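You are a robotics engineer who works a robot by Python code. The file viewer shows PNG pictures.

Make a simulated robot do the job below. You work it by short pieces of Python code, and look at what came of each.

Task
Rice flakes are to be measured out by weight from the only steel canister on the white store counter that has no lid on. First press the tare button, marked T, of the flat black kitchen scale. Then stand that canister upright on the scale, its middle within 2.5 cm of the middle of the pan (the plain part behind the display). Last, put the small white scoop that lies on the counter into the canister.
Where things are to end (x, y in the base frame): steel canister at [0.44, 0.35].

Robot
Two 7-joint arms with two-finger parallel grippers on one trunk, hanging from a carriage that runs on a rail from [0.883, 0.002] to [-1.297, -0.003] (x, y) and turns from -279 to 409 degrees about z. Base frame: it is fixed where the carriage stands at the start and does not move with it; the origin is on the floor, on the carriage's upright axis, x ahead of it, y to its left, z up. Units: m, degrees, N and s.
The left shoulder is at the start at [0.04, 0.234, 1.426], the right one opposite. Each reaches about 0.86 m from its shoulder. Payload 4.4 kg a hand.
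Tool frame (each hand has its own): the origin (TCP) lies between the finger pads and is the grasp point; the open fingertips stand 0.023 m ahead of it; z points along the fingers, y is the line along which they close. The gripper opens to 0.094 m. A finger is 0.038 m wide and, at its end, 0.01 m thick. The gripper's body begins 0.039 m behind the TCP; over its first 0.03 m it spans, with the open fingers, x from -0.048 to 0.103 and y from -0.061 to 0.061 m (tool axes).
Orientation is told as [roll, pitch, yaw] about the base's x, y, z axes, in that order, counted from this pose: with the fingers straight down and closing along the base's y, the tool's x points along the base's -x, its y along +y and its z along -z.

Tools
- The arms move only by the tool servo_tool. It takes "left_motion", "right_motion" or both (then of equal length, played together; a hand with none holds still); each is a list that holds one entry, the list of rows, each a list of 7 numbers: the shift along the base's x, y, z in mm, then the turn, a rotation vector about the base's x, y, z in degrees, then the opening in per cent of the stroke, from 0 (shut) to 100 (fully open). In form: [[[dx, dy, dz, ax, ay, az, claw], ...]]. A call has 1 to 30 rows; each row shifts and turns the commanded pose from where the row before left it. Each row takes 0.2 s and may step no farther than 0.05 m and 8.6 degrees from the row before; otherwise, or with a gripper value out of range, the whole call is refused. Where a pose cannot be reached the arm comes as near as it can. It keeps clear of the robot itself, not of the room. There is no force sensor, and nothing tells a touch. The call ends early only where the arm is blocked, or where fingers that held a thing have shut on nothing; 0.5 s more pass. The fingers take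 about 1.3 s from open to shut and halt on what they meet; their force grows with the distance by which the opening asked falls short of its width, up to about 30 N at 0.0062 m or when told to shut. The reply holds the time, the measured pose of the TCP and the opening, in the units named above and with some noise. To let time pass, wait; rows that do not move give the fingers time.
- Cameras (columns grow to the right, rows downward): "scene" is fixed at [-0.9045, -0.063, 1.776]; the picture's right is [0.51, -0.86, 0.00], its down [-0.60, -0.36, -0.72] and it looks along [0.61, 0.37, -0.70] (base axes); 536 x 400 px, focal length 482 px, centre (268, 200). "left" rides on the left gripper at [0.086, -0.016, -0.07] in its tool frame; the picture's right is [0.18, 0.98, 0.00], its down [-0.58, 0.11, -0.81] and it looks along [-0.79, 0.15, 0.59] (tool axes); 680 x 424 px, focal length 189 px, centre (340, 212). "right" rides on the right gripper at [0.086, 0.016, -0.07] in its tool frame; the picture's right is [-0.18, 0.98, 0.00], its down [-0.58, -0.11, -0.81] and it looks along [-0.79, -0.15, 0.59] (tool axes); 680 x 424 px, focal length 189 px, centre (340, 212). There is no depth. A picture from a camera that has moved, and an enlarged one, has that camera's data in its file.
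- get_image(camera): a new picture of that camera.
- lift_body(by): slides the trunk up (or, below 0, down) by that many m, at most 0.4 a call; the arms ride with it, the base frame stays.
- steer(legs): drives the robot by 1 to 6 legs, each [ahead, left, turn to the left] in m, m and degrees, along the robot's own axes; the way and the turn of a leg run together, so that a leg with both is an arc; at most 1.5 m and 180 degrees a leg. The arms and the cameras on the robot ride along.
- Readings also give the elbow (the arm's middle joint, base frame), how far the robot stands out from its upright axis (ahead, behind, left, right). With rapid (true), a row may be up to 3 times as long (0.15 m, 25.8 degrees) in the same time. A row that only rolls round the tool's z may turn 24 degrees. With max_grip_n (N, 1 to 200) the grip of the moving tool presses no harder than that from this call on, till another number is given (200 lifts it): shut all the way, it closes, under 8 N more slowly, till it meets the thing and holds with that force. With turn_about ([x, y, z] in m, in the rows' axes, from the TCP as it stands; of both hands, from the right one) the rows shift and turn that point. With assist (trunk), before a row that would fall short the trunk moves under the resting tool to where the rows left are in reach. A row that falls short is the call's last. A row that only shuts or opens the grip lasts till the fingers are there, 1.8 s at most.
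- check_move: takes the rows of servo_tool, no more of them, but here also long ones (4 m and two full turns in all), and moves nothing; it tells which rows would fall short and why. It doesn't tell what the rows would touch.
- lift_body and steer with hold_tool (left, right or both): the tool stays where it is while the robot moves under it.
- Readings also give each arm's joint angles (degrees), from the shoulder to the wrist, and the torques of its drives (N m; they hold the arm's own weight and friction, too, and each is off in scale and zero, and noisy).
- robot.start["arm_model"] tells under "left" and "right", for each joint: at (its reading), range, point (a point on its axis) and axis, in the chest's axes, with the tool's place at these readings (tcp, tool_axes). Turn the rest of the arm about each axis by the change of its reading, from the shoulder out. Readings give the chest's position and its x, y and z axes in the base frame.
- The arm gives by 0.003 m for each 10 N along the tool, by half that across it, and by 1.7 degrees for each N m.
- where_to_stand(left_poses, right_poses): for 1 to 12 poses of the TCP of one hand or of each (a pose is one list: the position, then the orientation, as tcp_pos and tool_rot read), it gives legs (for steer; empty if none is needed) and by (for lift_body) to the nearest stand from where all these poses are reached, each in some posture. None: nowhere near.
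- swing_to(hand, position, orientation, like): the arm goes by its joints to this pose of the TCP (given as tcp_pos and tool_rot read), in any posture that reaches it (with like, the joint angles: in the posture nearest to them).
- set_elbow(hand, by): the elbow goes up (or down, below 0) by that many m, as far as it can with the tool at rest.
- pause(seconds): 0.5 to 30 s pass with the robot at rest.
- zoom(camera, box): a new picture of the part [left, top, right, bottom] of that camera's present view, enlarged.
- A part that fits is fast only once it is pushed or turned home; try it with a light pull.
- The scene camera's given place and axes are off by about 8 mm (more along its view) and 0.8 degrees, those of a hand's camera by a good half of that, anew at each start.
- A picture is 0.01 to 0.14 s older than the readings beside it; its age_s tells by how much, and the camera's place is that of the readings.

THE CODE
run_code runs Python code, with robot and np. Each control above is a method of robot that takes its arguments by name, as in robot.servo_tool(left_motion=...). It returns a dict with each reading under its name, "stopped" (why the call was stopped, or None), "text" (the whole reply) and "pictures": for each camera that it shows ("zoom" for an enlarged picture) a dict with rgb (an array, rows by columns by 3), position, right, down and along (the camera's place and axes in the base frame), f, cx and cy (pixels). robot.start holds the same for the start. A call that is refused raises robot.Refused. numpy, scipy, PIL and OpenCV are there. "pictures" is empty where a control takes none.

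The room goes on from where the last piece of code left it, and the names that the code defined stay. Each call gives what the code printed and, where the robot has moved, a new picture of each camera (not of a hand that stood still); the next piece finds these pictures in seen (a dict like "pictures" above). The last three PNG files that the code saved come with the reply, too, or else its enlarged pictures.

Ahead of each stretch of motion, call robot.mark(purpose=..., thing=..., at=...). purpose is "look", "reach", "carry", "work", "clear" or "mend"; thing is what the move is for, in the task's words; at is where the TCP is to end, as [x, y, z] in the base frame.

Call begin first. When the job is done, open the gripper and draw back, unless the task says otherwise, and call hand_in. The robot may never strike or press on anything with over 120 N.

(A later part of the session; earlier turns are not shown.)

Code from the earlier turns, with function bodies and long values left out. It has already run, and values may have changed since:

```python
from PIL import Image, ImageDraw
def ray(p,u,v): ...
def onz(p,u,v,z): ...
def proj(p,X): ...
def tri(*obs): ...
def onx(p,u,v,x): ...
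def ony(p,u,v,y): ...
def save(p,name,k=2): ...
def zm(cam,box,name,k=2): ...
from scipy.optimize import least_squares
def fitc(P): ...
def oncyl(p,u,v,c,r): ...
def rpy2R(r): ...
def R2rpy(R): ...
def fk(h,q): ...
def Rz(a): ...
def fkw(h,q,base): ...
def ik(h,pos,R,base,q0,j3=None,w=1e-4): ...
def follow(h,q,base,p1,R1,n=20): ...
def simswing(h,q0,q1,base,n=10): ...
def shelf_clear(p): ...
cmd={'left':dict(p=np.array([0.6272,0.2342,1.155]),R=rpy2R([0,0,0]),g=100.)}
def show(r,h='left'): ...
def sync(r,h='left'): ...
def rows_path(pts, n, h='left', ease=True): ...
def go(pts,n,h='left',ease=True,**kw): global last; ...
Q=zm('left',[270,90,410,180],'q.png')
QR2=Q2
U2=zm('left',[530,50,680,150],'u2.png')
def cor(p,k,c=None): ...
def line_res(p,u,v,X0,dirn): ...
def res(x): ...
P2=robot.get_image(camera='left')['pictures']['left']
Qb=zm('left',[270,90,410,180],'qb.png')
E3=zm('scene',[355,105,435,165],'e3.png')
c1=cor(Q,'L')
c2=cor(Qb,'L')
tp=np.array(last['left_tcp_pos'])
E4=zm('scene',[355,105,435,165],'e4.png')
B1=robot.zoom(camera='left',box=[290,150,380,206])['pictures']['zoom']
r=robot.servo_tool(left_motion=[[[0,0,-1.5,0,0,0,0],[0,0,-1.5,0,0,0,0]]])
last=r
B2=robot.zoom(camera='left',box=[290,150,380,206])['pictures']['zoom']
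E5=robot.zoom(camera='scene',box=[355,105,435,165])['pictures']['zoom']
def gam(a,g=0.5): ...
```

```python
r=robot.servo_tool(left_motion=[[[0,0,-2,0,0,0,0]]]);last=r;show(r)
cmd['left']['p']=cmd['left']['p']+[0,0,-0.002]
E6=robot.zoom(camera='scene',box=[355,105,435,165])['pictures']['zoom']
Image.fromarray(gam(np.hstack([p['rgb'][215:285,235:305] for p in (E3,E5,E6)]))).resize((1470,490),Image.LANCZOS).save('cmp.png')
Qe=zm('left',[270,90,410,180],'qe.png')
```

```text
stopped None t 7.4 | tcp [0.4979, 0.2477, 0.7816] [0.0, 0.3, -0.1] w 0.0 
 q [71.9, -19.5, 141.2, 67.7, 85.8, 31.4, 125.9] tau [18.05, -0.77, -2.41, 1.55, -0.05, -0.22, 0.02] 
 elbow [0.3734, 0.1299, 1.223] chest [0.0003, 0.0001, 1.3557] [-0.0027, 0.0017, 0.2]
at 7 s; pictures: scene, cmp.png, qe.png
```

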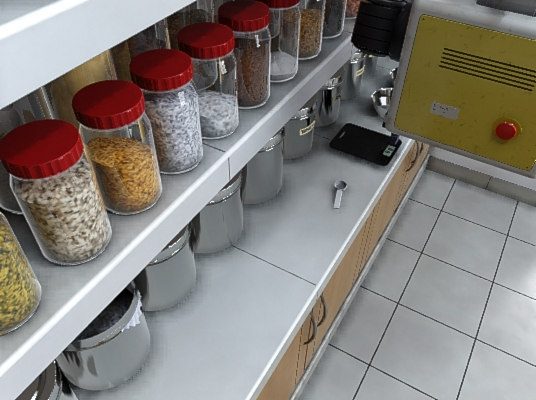

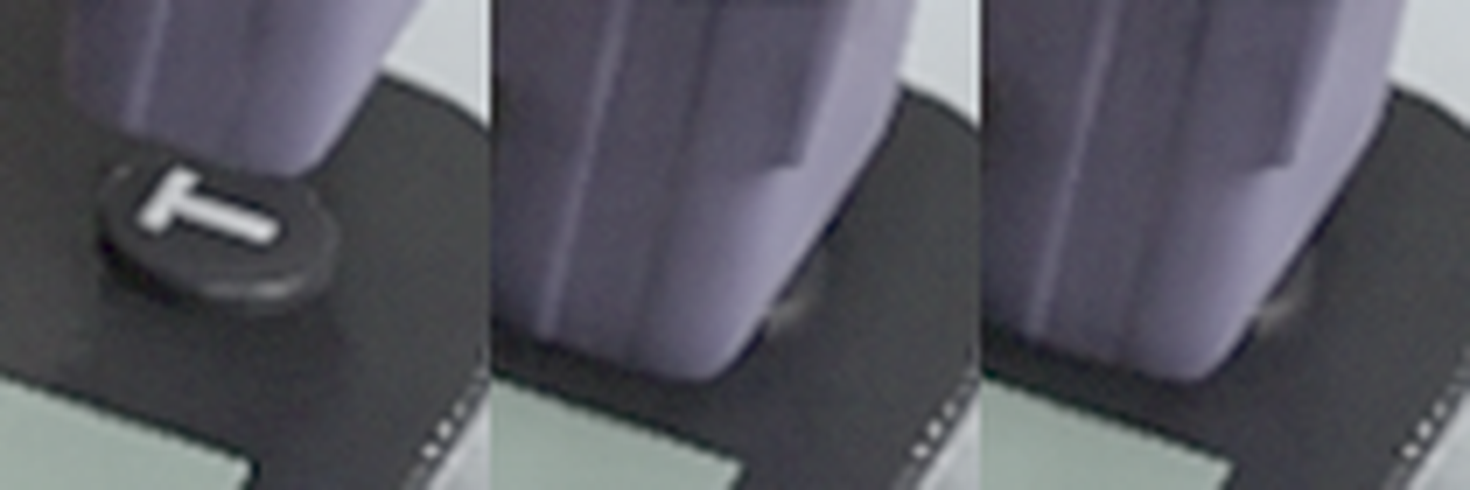

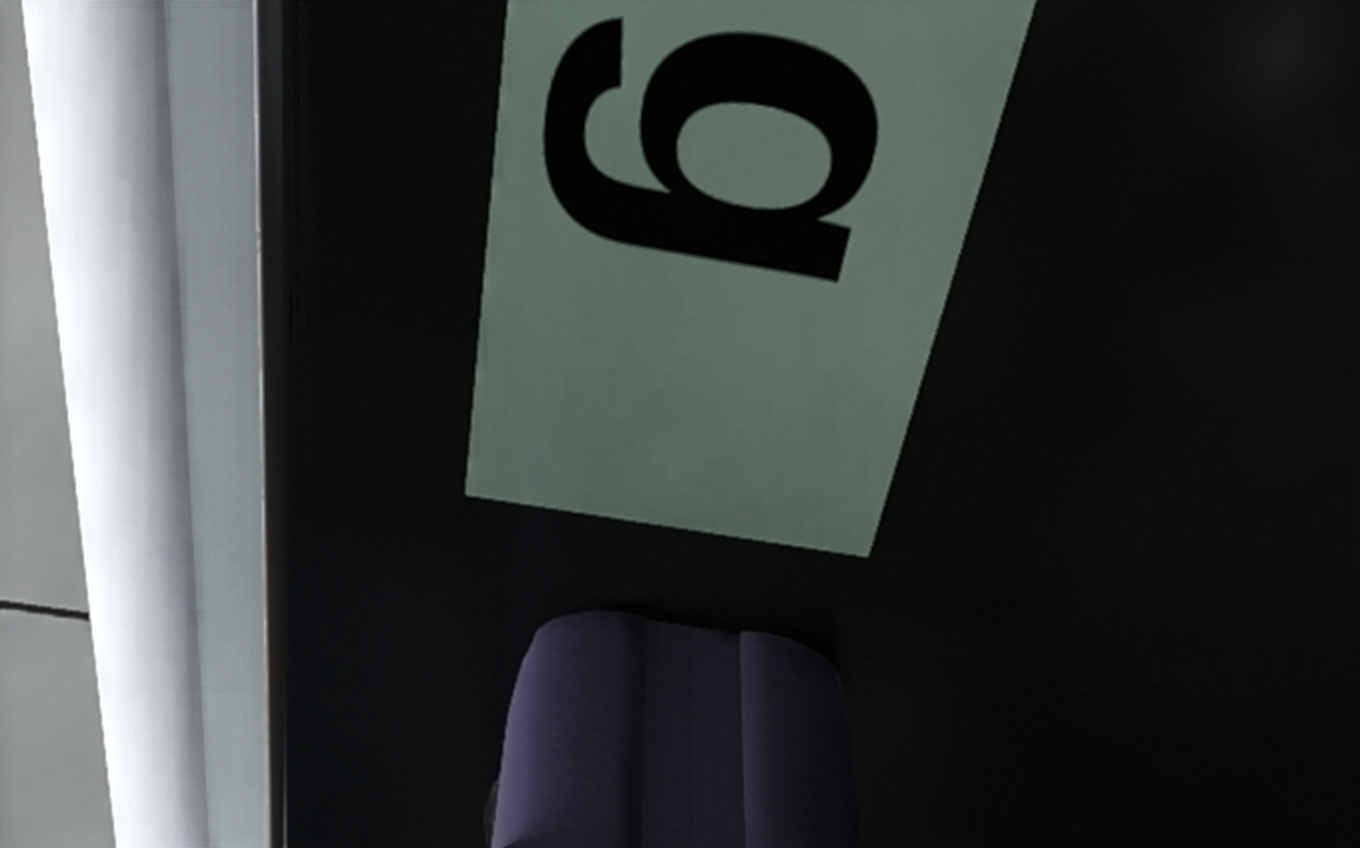

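```python
qP1=np.array([80.7,-19.5,146.9,77.3,84.9,29.9,120.4])
t,R,p,ax=fkw('left',qP1,(0,0,1.3557));off=np.array([0.4976,0.251,0.8293])-t;print(off);p=p+off
def overlay(pic,k,curves,name,sc=2,g=0.6):
    im=Image.fromarray(gam(pic['rgb'],g)).resize((pic['rgb'].shape[1]*sc,pic['rgb'].shape[0]*sc),Image.LANCZOS);d_=ImageDraw.Draw(im);c_=cor(pic,k)
    for P,col in curves:
        P=np.array(P);ok=((P-c_['position'])@c_['along'])>0.01
        uv=proj(c_,P)*sc
        for i in range(len(P)-1):
            if ok[i] and ok[i+1]:d_.line([tuple(uv[i]),tuple(uv[i+1])],fill=col,width=1)
    im.save(name)
def circ(c_,n,r_,N=72):
    n=np.array(n,float);n/=np.linalg.norm(n);u=np.cross(n,[0.3,0.5,0.81]);u/=np.linalg.norm(u);v=np.cross(n,u);a_=np.linspace(0,2*np.pi,N+1)
    return np.array(c_)+r_*(np.cos(a_)[:,None]*u+np.sin(a_)[:,None]*v)
cur=[([p[5]-0.06*ax[5],p[5]+0.06*ax[5]],'red'),([p[5],p[5]+[0,0,-0.162]],'yellow'),([p[5],p[5]+0.1*ax[4]],'cyan'),(circ(p[5]-0.035*ax[5],ax[5],0.04),'lime'),(circ(p[5]+0.035*ax[5],ax[5],0.04),'green'),(circ(p[5]-0.035*ax[5],ax[5],0.02),'lime'),([p[5]-0.035*ax[5],p[5]-0.035*ax[5]+[0,0,0.05]],'magenta')]
print(ax[5],ax[4],p[5]);overlay(QR2,'R',cur,'ov.png')
```

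```text
[ 0.     -0.0001  0.0009]
[-0.8618  0.5073  0.0045] [-0.2478 -0.4287  0.8688] [0.4985 0.2511 0.9913]
at 7 s; pictures: ov.png
```

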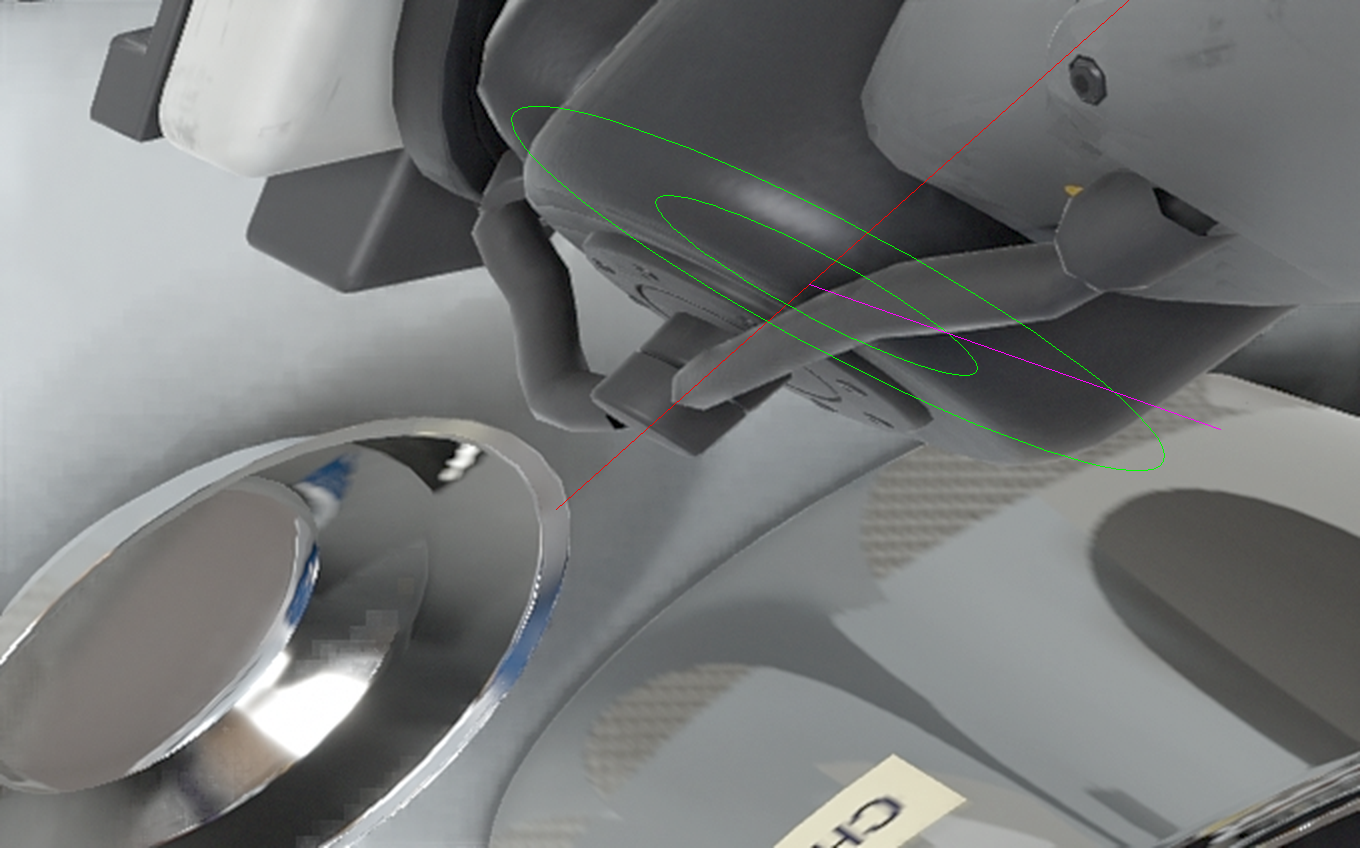

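```python
def shelf_clear(p):
    out=[]
    for a_,b__ in [(p[1],p[3]),(p[3],p[4]),(p[4],p[5])]:
        P=a_+np.linspace(0,1,40)[:,None]*(b__-a_)
        out.append(np.min(np.hypot(np.maximum(0.36-P[:,1],0),np.maximum(1.146-P[:,2],0))))
    return np.round(out,3)
for H_ in [1.356,1.31]:
  for xc in [-1.16,-1.21]:
    print('H',H_,'xc',xc)
    for nm,pos,rpy,js in [('ready',[-0.605,0.37,0.97],[32,0,-5],[45,80]),('over',[-0.607,0.45,0.958],[32,0,-5],[35,50]),('grasp',[-0.607,0.45,0.918],[0,0,-5],[40,55]),('out',[-0.607,0.25,0.965],[0,0,-5],[30,45])]:
        for j3 in js:
            b_=(xc,0,H_)
            q,e_,el=ik('left',np.array(pos),rpy2R(rpy),b_,[50,-10,j3,70,130,80,150],j3);print('  ',nm,q.round(0),round(e_,4),el.round(3),shelf_clear(fkw('left',q,b_)[2]))
print(follow('right',np.array(last['right_joint angles']),(0,0,1.356),[0.52,-0.05,1.117],rpy2R([0,0,25])),last['right_tcp_pos'])
```

```text
H 1.356 xc -1.16
   ready [ 37. -23.  44.  83. 115.  76. 140.] 0.0 [-0.887  0.108  1.089] [0.126 0.216 0.085]
   ready [ 38. -23.  44.  83. 115.  76. 140.] 0.0004 [-0.887  0.108  1.09 ] [0.126 0.216 0.085]
   over [ 33.  -8.  35.  78. 130.  82. 142.] 0.0 [-0.895  0.2    1.057] [0.126 0.148 0.051]
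   over [ 40. -15.  50.  78. 119.  72. 135.] 0.0 [-0.869  0.159  1.087] [0.126 0.161 0.051]
   grasp [ 37.   1.  40.  66. 158.  96. 138.] 0.0 [-0.875  0.263  1.072] [0.104 0.1   0.066]
   grasp [ 44.  -5.  55.  66. 143.  92. 129.] 0.0 [-0.848  0.23   1.096] [0.126 0.099 0.066]
   out [ 33. -20.  30.  84. 147. 104. 148.] 0.0 [-0.902  0.121  1.071] [0.126 0.219 0.112]
   out [ 35. -23.  35.  84. 143. 102. 145.] 0.0001 [-0.897  0.105  1.083] [0.126 0.228 0.112]
H 1.356 xc -1.21
   ready [ 44. -19.  45.  69. 113.  75. 147.] 0.0 [-0.903  0.135  1.111] [0.126 0.196 0.085]
   ready [ 50. -23.  58.  69. 103.  68. 144.] 0.0005 [-0.888  0.113  1.139] [0.126 0.208 0.085]
   over [ 40.  -5.  35.  64. 128.  79. 148.] 0.0 [-0.908  0.22   1.087] [0.126 0.126 0.051]
   over [ 46. -11.  50.  64. 116.  71. 143.] 0.0 [-0.889  0.187  1.111] [0.126 0.139 0.051]
   grasp [ 46.   5.  40.  49. 155.  89. 142.] 0.0 [-0.888  0.286  1.113] [0.079 0.068 0.064]
   grasp [ 50.   0.  55.  49. 141.  85. 136.] 0.0 [-0.871  0.263  1.131] [0.098 0.068 0.054]
   out [ 40. -16.  30.  71. 149. 100. 153.] 0.0 [-0.915  0.146  1.095] [0.126 0.199 0.112]
   out [ 45. -23.  45.  71. 136.  95. 146.] 0.0 [-0.902  0.11   1.124] [0.126 0.221 0.112]
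H 1.31 xc -1.16
   ready [ 39. -23.  41.  88. 115.  82. 136.] 0.0 [-0.881  0.107  1.05 ] [0.126 0.225 0.085]
   ready [ 39. -23.  41.  88. 115.  82. 136.] 0.0004 [-0.881  0.107  1.05 ] [0.126 0.225 0.085]
   over [ 35.  -9.  35.  84. 129.  86. 137.] 0.0 [-0.883  0.194  1.021] [0.126 0.167 0.051]
   over [ 43. -17.  50.  84. 118.  76. 130.] 0.0 [-0.857  0.149  1.055] [0.126 0.177 0.051]
   grasp [ 39.   0.  40.  73. 156. 103. 136.] 0.0 [-0.866  0.256  1.034] [0.113 0.125 0.066]
   grasp [ 46.  -6.  55.  73. 140.  97. 126.] 0.0 [-0.838  0.219  1.063] [0.126 0.12  0.066]
   out [ 36. -21.  30.  89. 144. 110. 146.] 0.0 [-0.89   0.113  1.039] [0.126 0.232 0.112]
   out [ 37. -23.  33.  89. 142. 109. 144.] 0.0001 [-0.888  0.104  1.045] [0.126 0.236 0.112]
H 1.31 xc -1.21
   ready [ 46. -21.  45.  75. 111.  79. 142.] 0.0 [-0.895  0.123  1.079] [0.126 0.209 0.085]
   ready [ 49. -23.  51.  75. 107.  75. 141.] 0.0004 [-0.889  0.111  1.094] [0.126 0.215 0.085]
   over [ 42.  -6.  35.  70. 127.  84. 143.] 0.0 [-0.9    0.211  1.05 ] [0.126 0.146 0.051]
   over [ 48. -13.  50.  70. 115.  75. 137.] 0.0 [-0.88   0.175  1.078] [0.126 0.155 0.051]
   grasp [ 47.   3.  40.  57. 154.  97. 140.] 0.0 [-0.883  0.275  1.071] [0.097 0.098 0.066]
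   grasp [ 52.  -2.  55.  57. 139.  92. 133.] 0.0 [-0.863  0.247  1.093] [0.116 0.093 0.066]
   out [ 42. -17.  30.  76. 147. 106. 151.] 0.0 [-0.906  0.137  1.061] [0.126 0.212 0.112]
   out [ 47. -23.  41.  76. 136. 102. 145.] 0.0 [-0.898  0.107  1.084] [0.126 0.227 0.112]
(array([  89.1596,   22.034 , -101.2488,   95.0874,  -91.8315,   78.5545,
       -131.6924]), np.float64(1.0932991159848764e-07), array([ 0.3985, -0.3465,  1.3447])) [0.5388, 0.0298, 1.1182]
at 7 s; pictures: none, as the robot has not moved
```

```python
cmd['right']=dict(p=np.array(last['right_tcp_pos']),R=rpy2R([0,0,0]),g=100.)
cmd['left']['p']=np.array([0.4975,0.247,0.776])
pl=[([0.499,0.248,0.825],rpy2R([0,0,0]),0),([0.63,0.372,0.962],rpy2R([32,0,-5]),50)]
pr=[([0.52,-0.05,1.118],rpy2R([0,0,25]),100)]
rl,_=rows_path(pl,11);rr,_=rows_path(pr,11,'right')
print(robot.check_move(left_motion=[rl],right_motion=[rr])['text'])
robot.mark(purpose='clear',thing='tare button T of the kitchen scale',at=pl[-1][0])
r=robot.servo_tool(left_motion=[rl],right_motion=[rr]);last=r;show(r);show(r,'right')
cmd['left'].update(p=np.array(pl[-1][0]),R=pl[-1][1],g=50);cmd['right'].update(p=np.array(pr[-1][0]),R=pr[-1][1])
E7=zm('scene',[322,112,412,178],'e7.png')
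```

```text
every row is in reach
stopped None t 10.1 | tcp [0.6318, 0.3728, 0.9635] [31.7, 0.1, -5.0] w 0.0473 
 q [78.1, -20.2, 115.9, 59.3, 49.4, 40.5, 158.0] tau [27.57, -1.68, -5.73, 3.3, -0.53, 0.03, -0.11] 
 elbow [0.3907, 0.1343, 1.2658] chest [0.0005, 0.0, 1.3555] [-0.0026, 0.0017, 0.2]
stopped None t 10.1 | tcp [0.5203, -0.0493, 1.1164] [0.1, -0.1, 25.0] w 0.0939 
 q [89.1, 22.2, -101.0, 95.1, -91.9, 78.6, -131.9] tau [20.45, 2.1, 6.37, -2.26, 0.12, -0.22, -0.04] 
 elbow [0.4012, -0.3493, 1.3429] chest [0.0005, 0.0, 1.3555] [-0.0026, 0.0017, 0.2]
at 10 s; pictures: scene, right, left, e7.png
```

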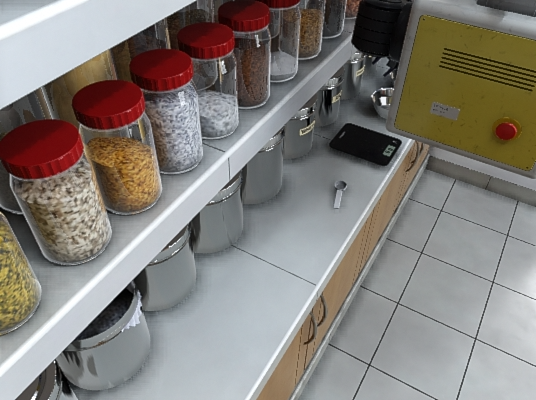

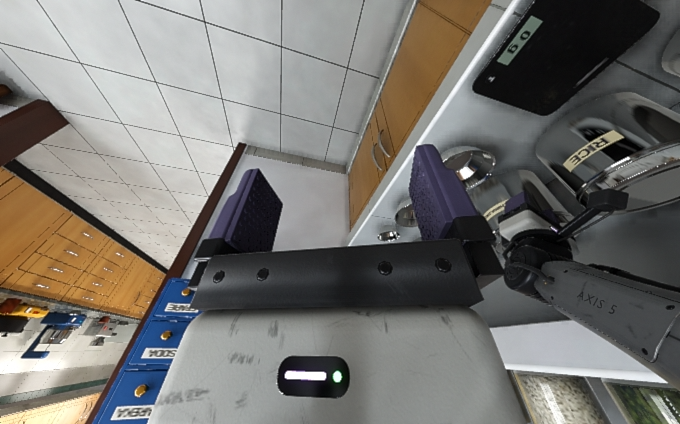

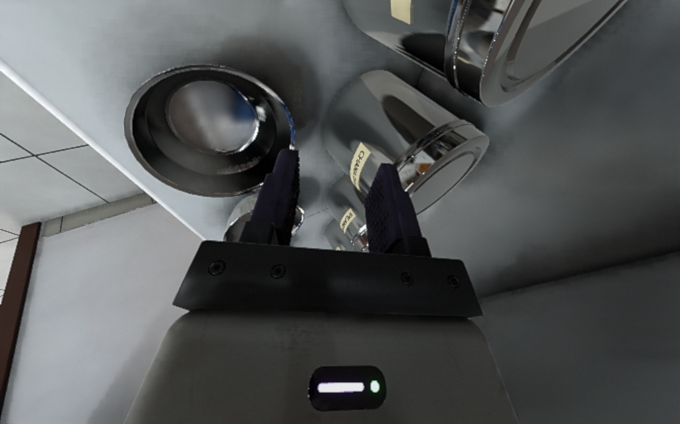

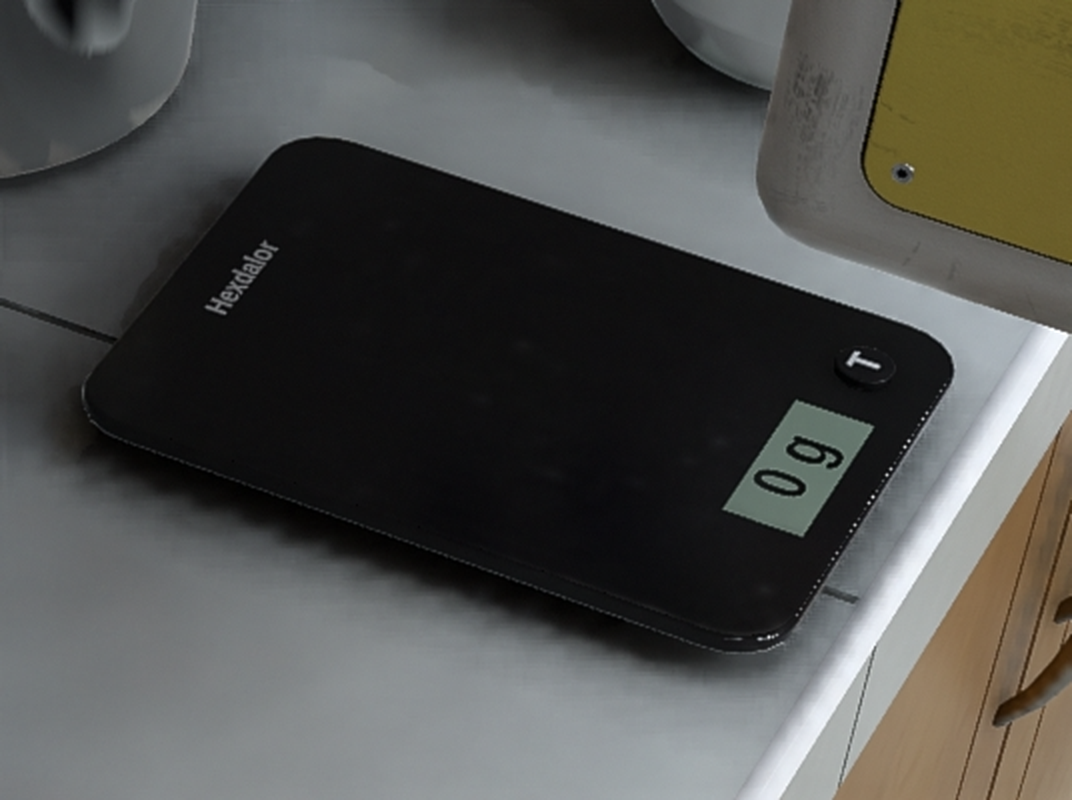

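```python
RS=robot.zoom(camera='right',box=[460,0,680,137])['pictures']['zoom']
for j3 in [90,60,45,38,30]:
    q,e_,el=ik('left',np.array(last['left_tcp_pos']),rpy2R(last['left_tool_rot']),(0,0,1.3555),[50,-10,j3,70,110,80,150],j3);print(q.round(0),round(e_,4),el)
robot.mark(purpose='reach',thing='steel canister with no lid',at=[-0.6,0.45,0.92])
r=robot.set_elbow(hand='left',by=-0.155);last=r;show(r);print(r['text'][:300])
```

```text
[ 67. -23.  90.  59.  76.  52. 150.] 0.0 [0.368  0.1189 1.2129]
[ 53. -19.  60.  59. 100.  67. 149.] 0.0 [0.3393 0.1361 1.1505]
[ 47. -15.  45.  59. 112.  74. 152.] 0.0 [0.3253 0.1581 1.1231]
[ 45. -13.  38.  59. 118.  78. 153.] 0.0 [0.3193 0.1715 1.1121]
[ 43.  -9.  30.  59. 125.  82. 156.] 0.0 [0.313  0.1891 1.1012]
stopped None t 12.2 | tcp [0.6303, 0.3725, 0.9623] [31.7, 0.1, -5.0] w 0.0473 
 q [46.2, -14.1, 42.0, 59.4, 114.7, 75.6, 152.4] tau [25.55, -1.46, -2.49, 10.79, -0.77, -0.08, -0.18] 
 elbow [0.321, 0.1651, 1.1164] chest [0.0002, 0.0001, 1.3557] [-0.0026, 0.0017, 0.2]
clock: 12.2
left_tcp_pos: [0.6303, 0.3725, 0.9623]
left_tool_rot: [31.7, 0.1, -5.0]
left_gripper_width: 0.0473
left_joint angles: [46.2, -14.1, 42.0, 59.4, 114.7, 75.6, 152.4]
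left_joint torques: [25.55, -1.46, -2.49, 10.79, -0.77, -0.08, -0.18]
left_elbow: [0.321, 0.1651, 1.1164]
right_tcp_pos: [0.
at 12 s; pictures: scene, 055_zoom.png
```

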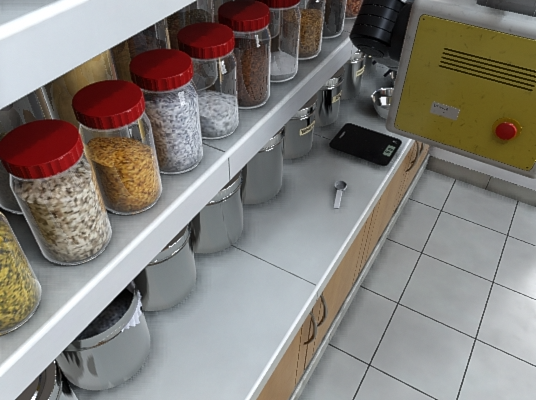

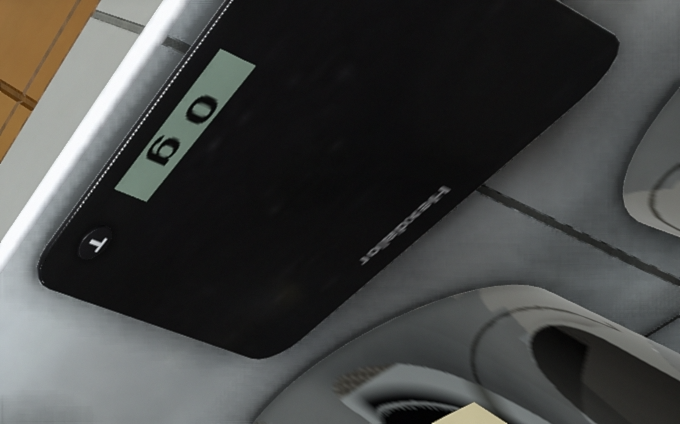

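```python
robot.mark(purpose='reach',thing='steel canister with no lid',at=[-0.58,0.37,0.962])
r=robot.steer(legs=[[-1.21,0,0]]);last=r;show(r);print(r['text'][-400:])
P3=robot.get_image(camera='left')['pictures']['left'];R3=robot.get_image(camera='right')['pictures']['right']
cc=np.array([-0.598,0.55])
cur=[(circ([*cc,0.947],[0,0,1],0.1015),'red'),(circ([*cc,0.74],[0,0,1],0.1015),'yellow'),([[x_,0.365+0.0065*x_,1.146] for x_ in np.linspace(-0.8,1.4,40)],'cyan')]
overlay(P3,'L',cur,'p3.png');overlay(R3,'R',cur,'r3.png')
```

```text
stopped None t 18.4 | tcp [-0.5829, 0.3801, 0.9619] [31.6, 0.1, -4.3] w 0.0473 
 q [46.3, -14.2, 42.2, 59.4, 114.6, 75.5, 152.3] tau [24.56, -1.15, -3.37, 10.03, -0.83, 0.15, 0.1] 
 elbow [-0.8901, 0.1617, 1.1184] chest [-1.2097, -0.0029, 1.3557] [-1.2092, -0.0005, 0.9]
101.1, 95.1, -91.9, 78.6, -131.9]
right_joint torques: [20.22, 2.12, 6.36, -2.18, 0.12, -0.25, -0.14]
right_elbow: [-0.8068, -0.3457, 1.3452]
trunk travel left (down, up): [-0.493, 0.277]
robot x, y, heading: [-1.2092, -0.0005, 0.9]
stands out: [0.679, 0.094, 0.415, 0.417]
chest position: [-1.2097, -0.0029, 1.3557]
chest axes: [[0.9999, 0.0155, 0.0004], [-0.0155, 0.9999, 0.0], [-0.0004, 0.0, 1.0]]
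at 18 s; pictures: scene, right, left, p3.png, r3.png
```

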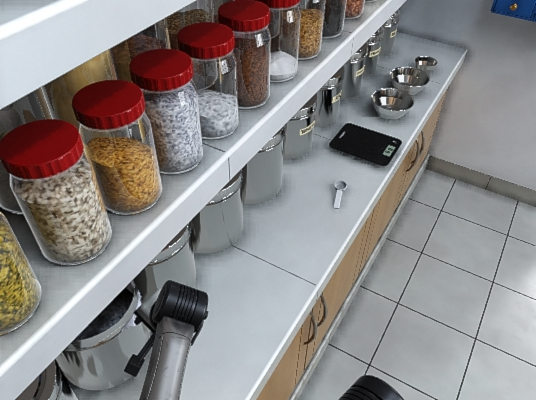

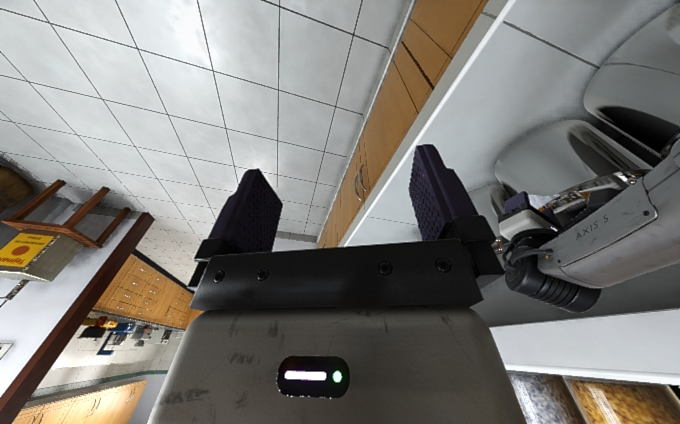

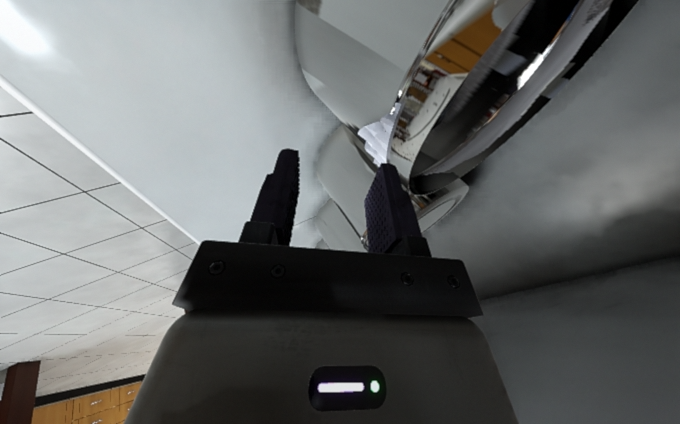

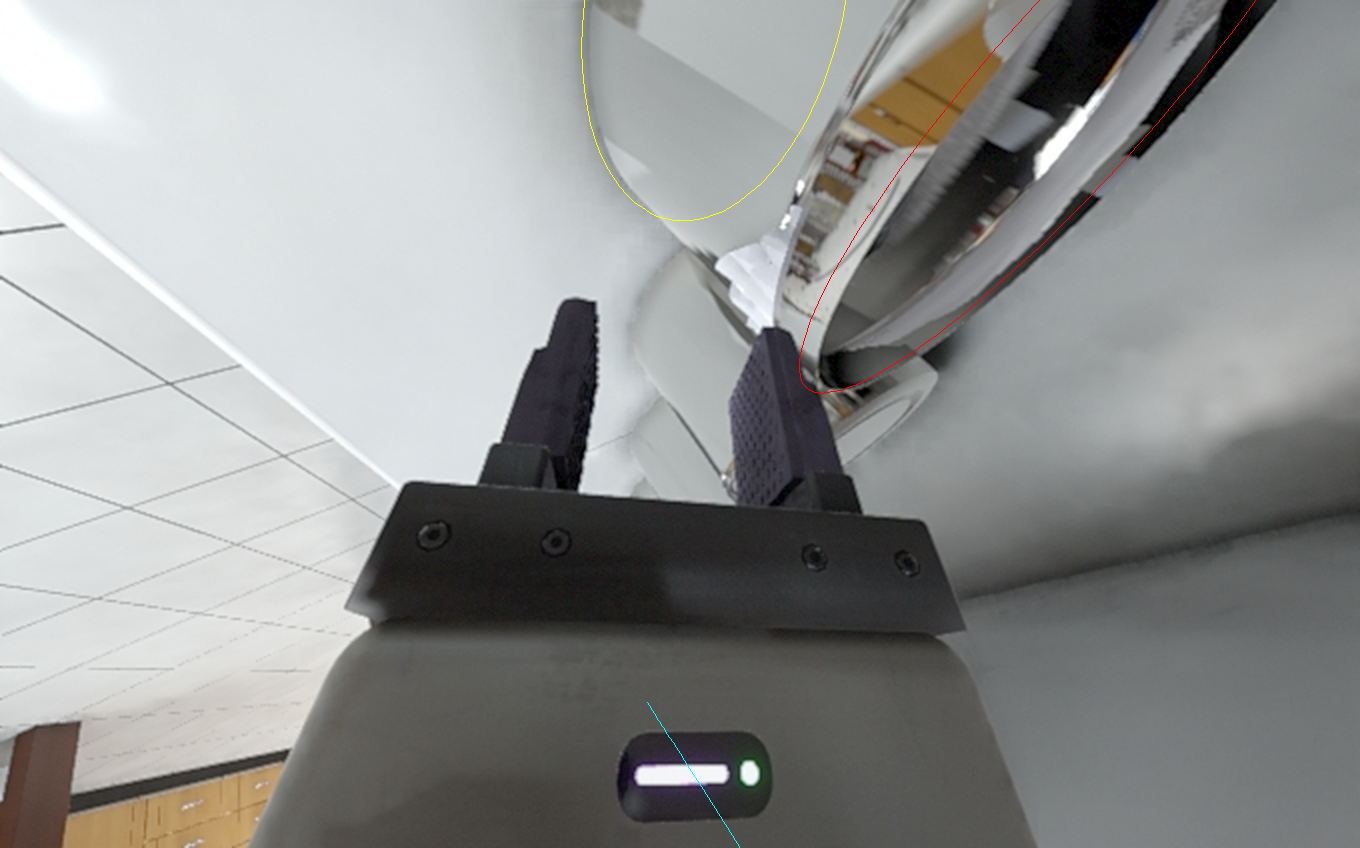

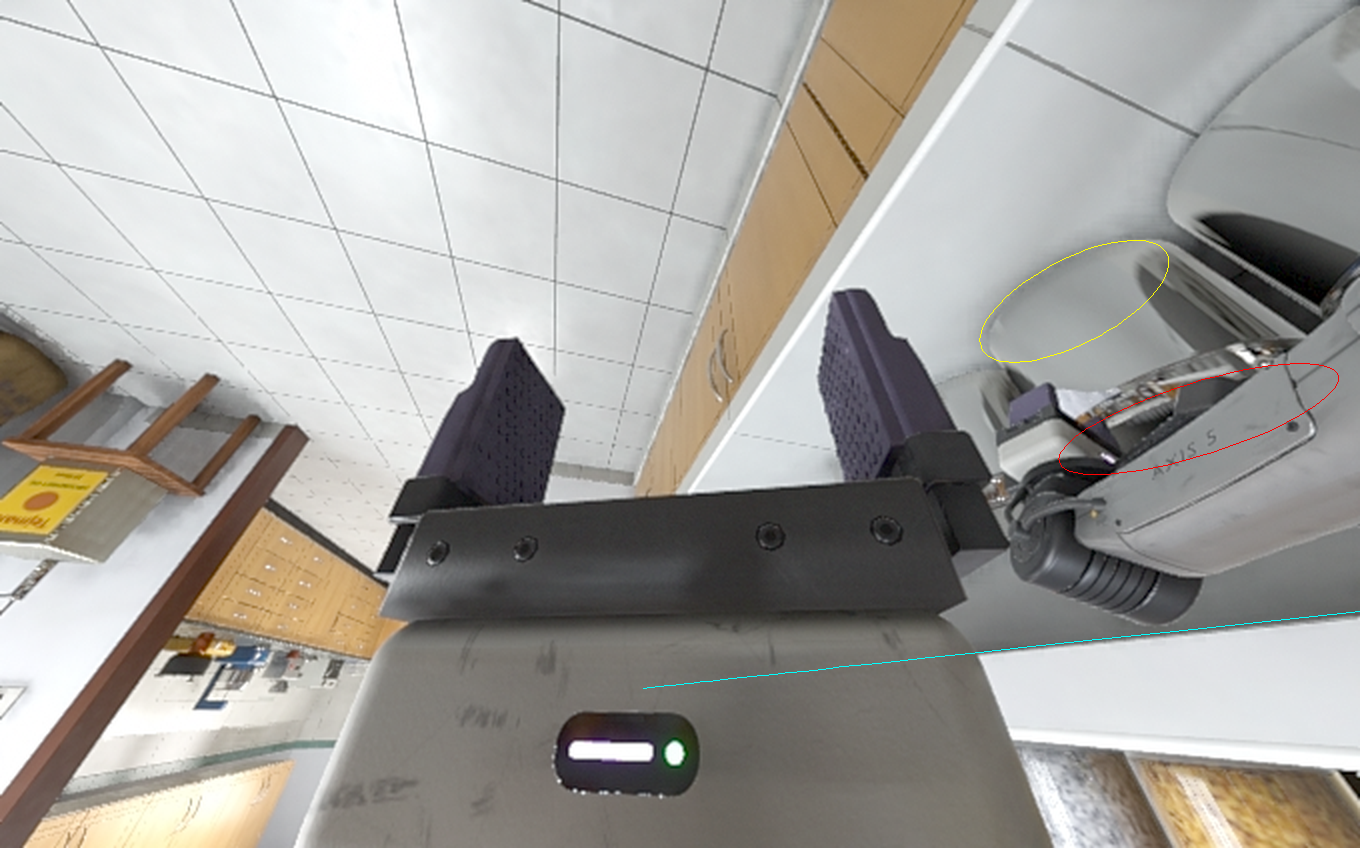

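```python
def fkr(r,h='left'):
    t,R,p,ax=fk(h,r[h+'_joint angles']);Rb=np.array(r['chest axes']).T;c=np.array(r['chest position'])
    t=Rb@t+c;p=p@Rb.T+c;off=np.array(r[h+'_tcp_pos'])-t
    return t+off,Rb@R,p+off,ax@Rb.T
t,R,p,ax=fkr(last);print(p[5],ax[4],ax[5],ax[6])
W1=robot.zoom(camera='scene',box=[105,260,235,390])['pictures']['zoom'];W2=robot.zoom(camera='right',box=[480,180,680,330])['pictures']['zoom']
cur=[([p[5]-0.06*ax[5],p[5]+0.08*ax[5]],'red'),([p[5],t],'yellow'),([p[5],p[5]+0.25*ax[4]],'cyan'),(circ(p[5]-0.04*ax[5],ax[5],0.033),'lime'),(circ(p[5]+0.04*ax[5],ax[5],0.033),'green'),([p[5],p[5]+0.06*ax[6]],'magenta')]
overlay(W1,'S',cur,'w1.png');overlay(W2,'R',cur,'w2.png')
W3=zm('left',[340,0,680,212],'w3.png')
```

```text
[-0.5891  0.2953  1.0998] [-0.8929 -0.4497 -0.0224] [-0.4076  0.7861  0.4648] [-0.0384 -0.5233  0.8513]
at 18 s; pictures: w1.png, w2.png, w3.png
```

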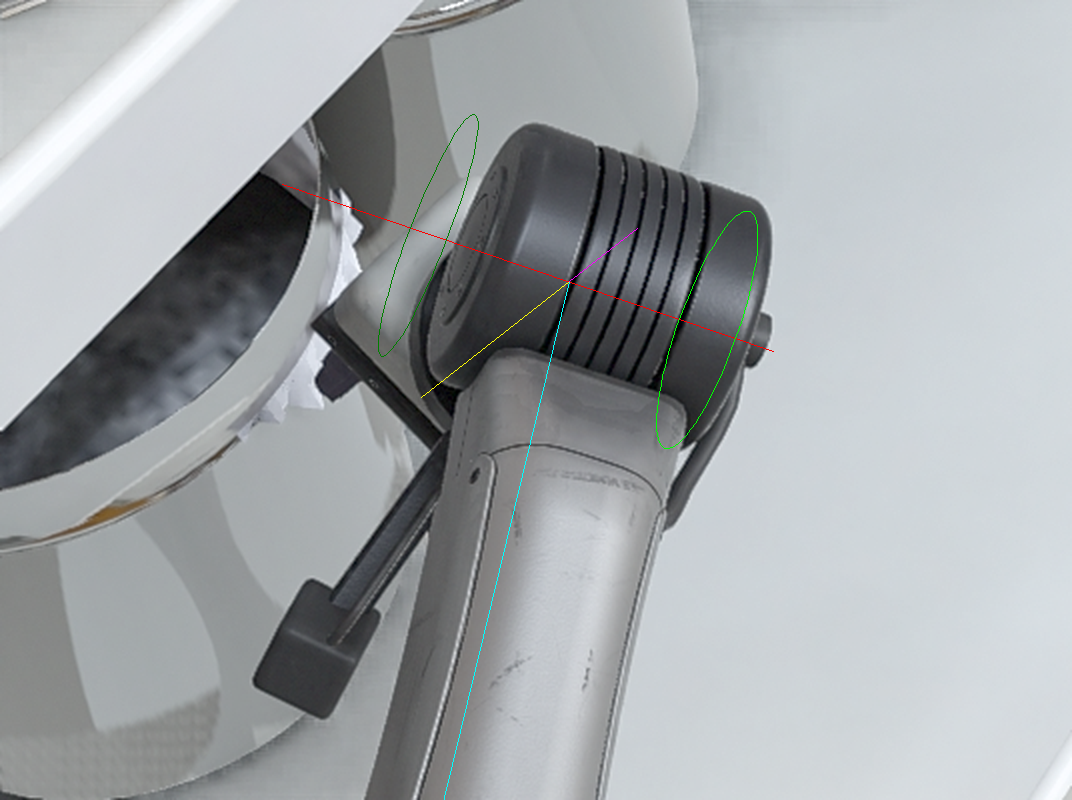

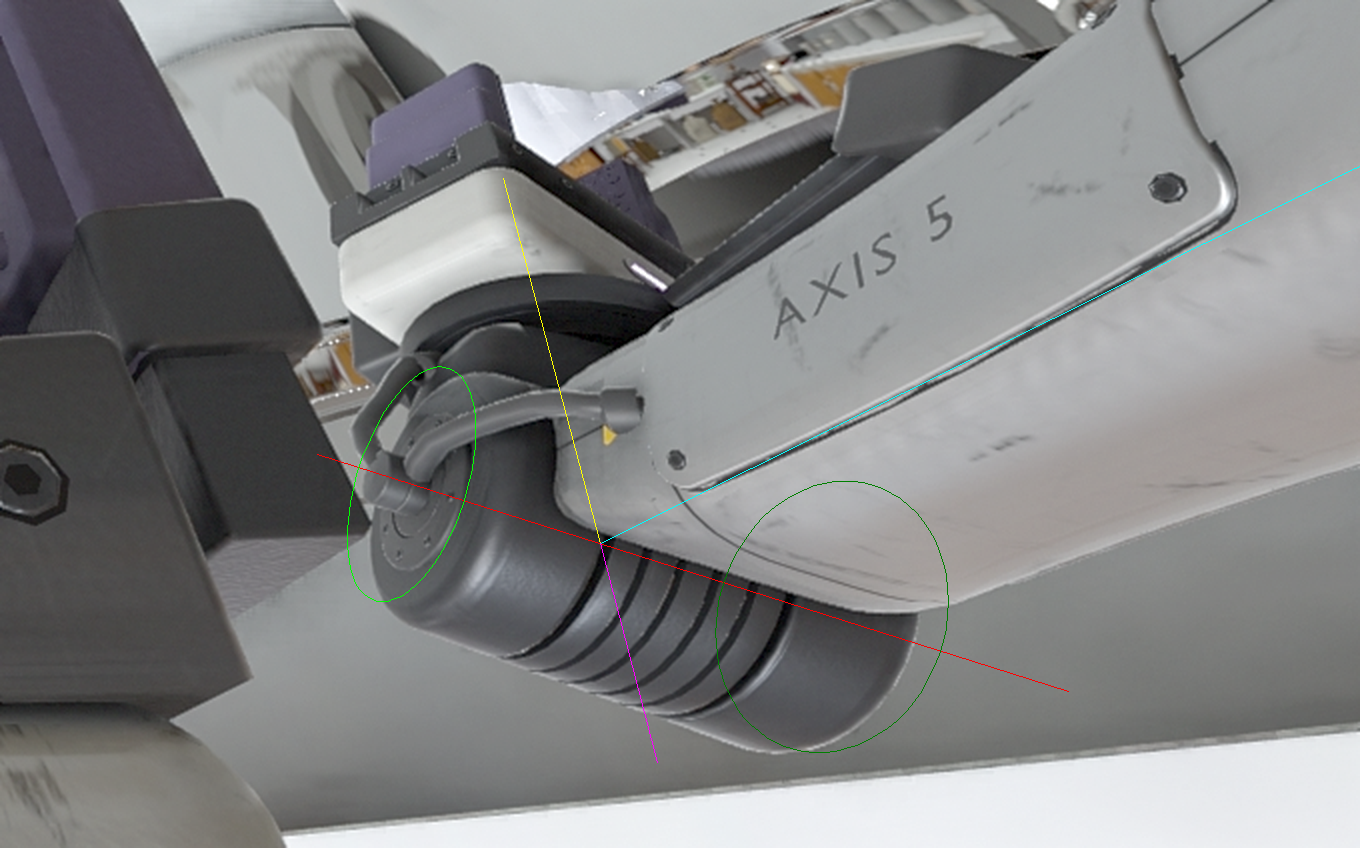

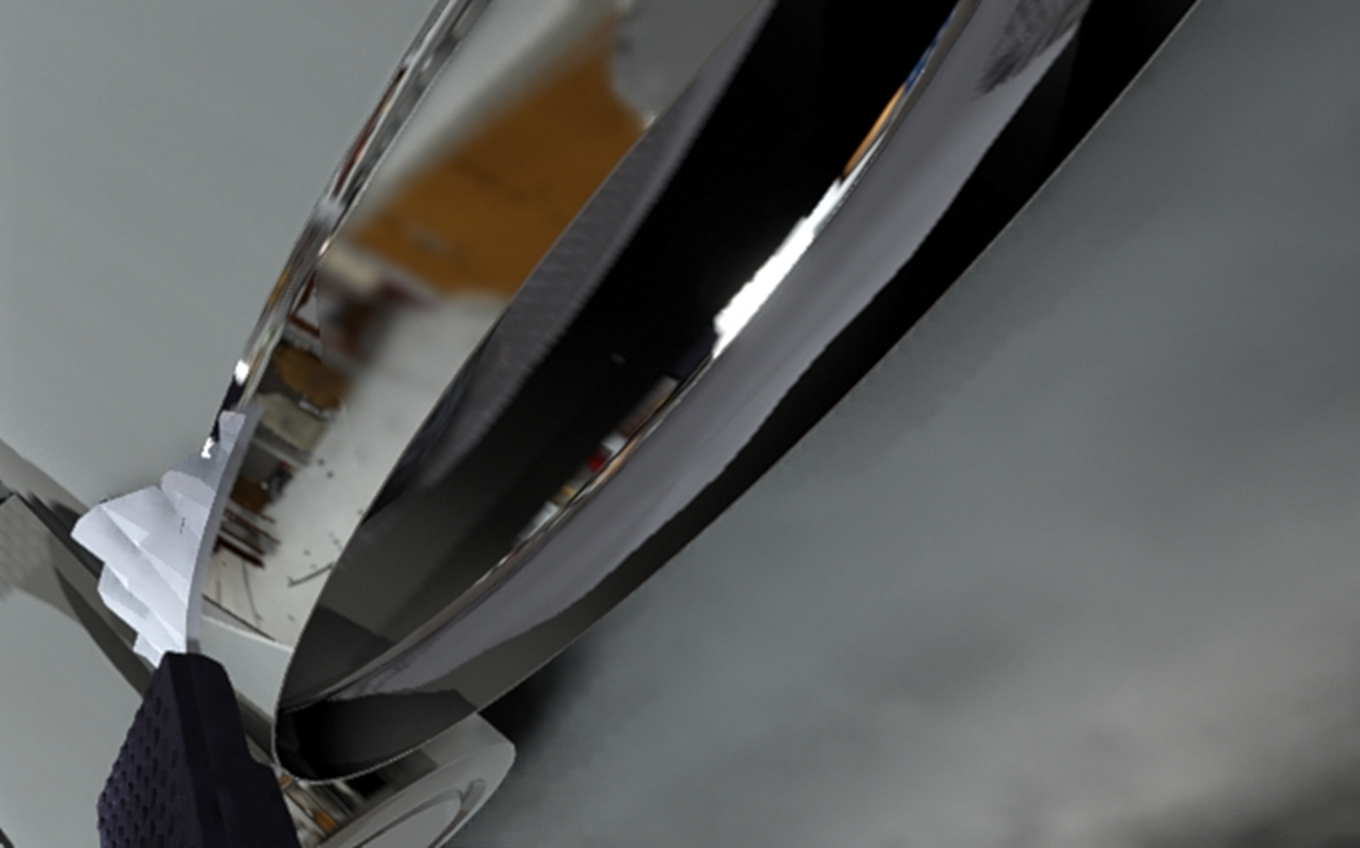

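```python
rimW3=[(766,2),(700,70),(645,131),(575,216),(510,302),(440,402),(365,520),(315,605),(281,690),(274,740),(292,772),(330,779),(400,757),(478,712),(600,621),(720,515),(850,393),(1000,238),(1100,122),(1199,2)]
def fitrim(obs,x0,r0=0.1015,sr=0.0007,tilt=False):
    def f(x):
        n=[x[4],x[5],1] if tilt else [0,0,1]
        P=circ(x[:3],n,x[3],1440);r=[]
        for pic,k,uv,sg in obs:
            c_=cor(pic,k);ok=((P-c_['position'])@c_['along'])>0.005;q=proj(c_,P)
            for u,v in uv:
                d_=np.linalg.norm(q-[u/2,v/2],axis=1);d_[~ok]=1e9;i=min(max(np.argmin(d_),1),1439)
                tt=q[i+1]-q[i-1];tt/=np.linalg.norm(tt);w=np.array([u/2,v/2])-q[i];r.append((tt[0]*w[1]-tt[1]*w[0])/pic['f']/sg)
        r.append((x[3]-r0)/sr)
        return np.array(r)
    s=least_squares(f,x0,x_scale=0.01,diff_step=1e-4);return s.x,np.sqrt(np.mean(s.fun**2)),np.sqrt(np.diag(np.linalg.pinv(s.jac.T@s.jac)))
print(fitrim([(W3,'L',rimW3,0.004)],[-0.598,0.55,0.955,0.1015]))
print(fitrim([(W3,'L',rimW3,0.004)],[-0.598,0.55,0.955,0.1015,0.01,0.01],tilt=True))
# shelf edge in the right camera
for y in [0.355,0.365,0.375]:print(y,ony(cor(W2,'R'),145,415,y),ony(cor(W2,'R'),678,360.5,y))
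print('wrist end S',tri((cor(W1,'S'),768/2,342/2),(cor(W2,'R'),368/2,482/2)),p[5]-0.05*ax[5])
V1=zm('left',[250,0,450,200],'v1.png');V2=zm('right',[470,0,680,200],'v2.png')
print(oncyl(cor(W3,'L'),330/2,215/2,(-0.598,0.556),0.104))
```

```text
(array([-0.6042,  0.5535,  0.9516,  0.1015]), np.float64(0.5978681932660539), array([0.0008, 0.0016, 0.0005, 0.0007]))
(array([-0.6027,  0.5555,  0.9511,  0.1015, -0.0049, -0.0053]), np.float64(0.4814484014046176), array([0.0014, 0.0022, 0.0007, 0.0007, 0.0034, 0.0046]))
0.355 [-0.4233  0.355   1.1481] [-0.6544  0.355   1.1482]
0.365 [-0.4151  0.365   1.1472] [-0.6516  0.365   1.1473]
0.375 [-0.4068  0.375   1.1463] [-0.6488  0.375   1.1464]
wrist end S (array([-0.5712,  0.2472,  1.0834]), [0.002651313724745548, 0.002651313724745508]) [-0.5688  0.256   1.0766]
[array([-0.6376,  0.4598,  0.9178]), array([-0.5788,  0.6582,  0.7632])]
at 18 s; pictures: v1.png, v2.png
```

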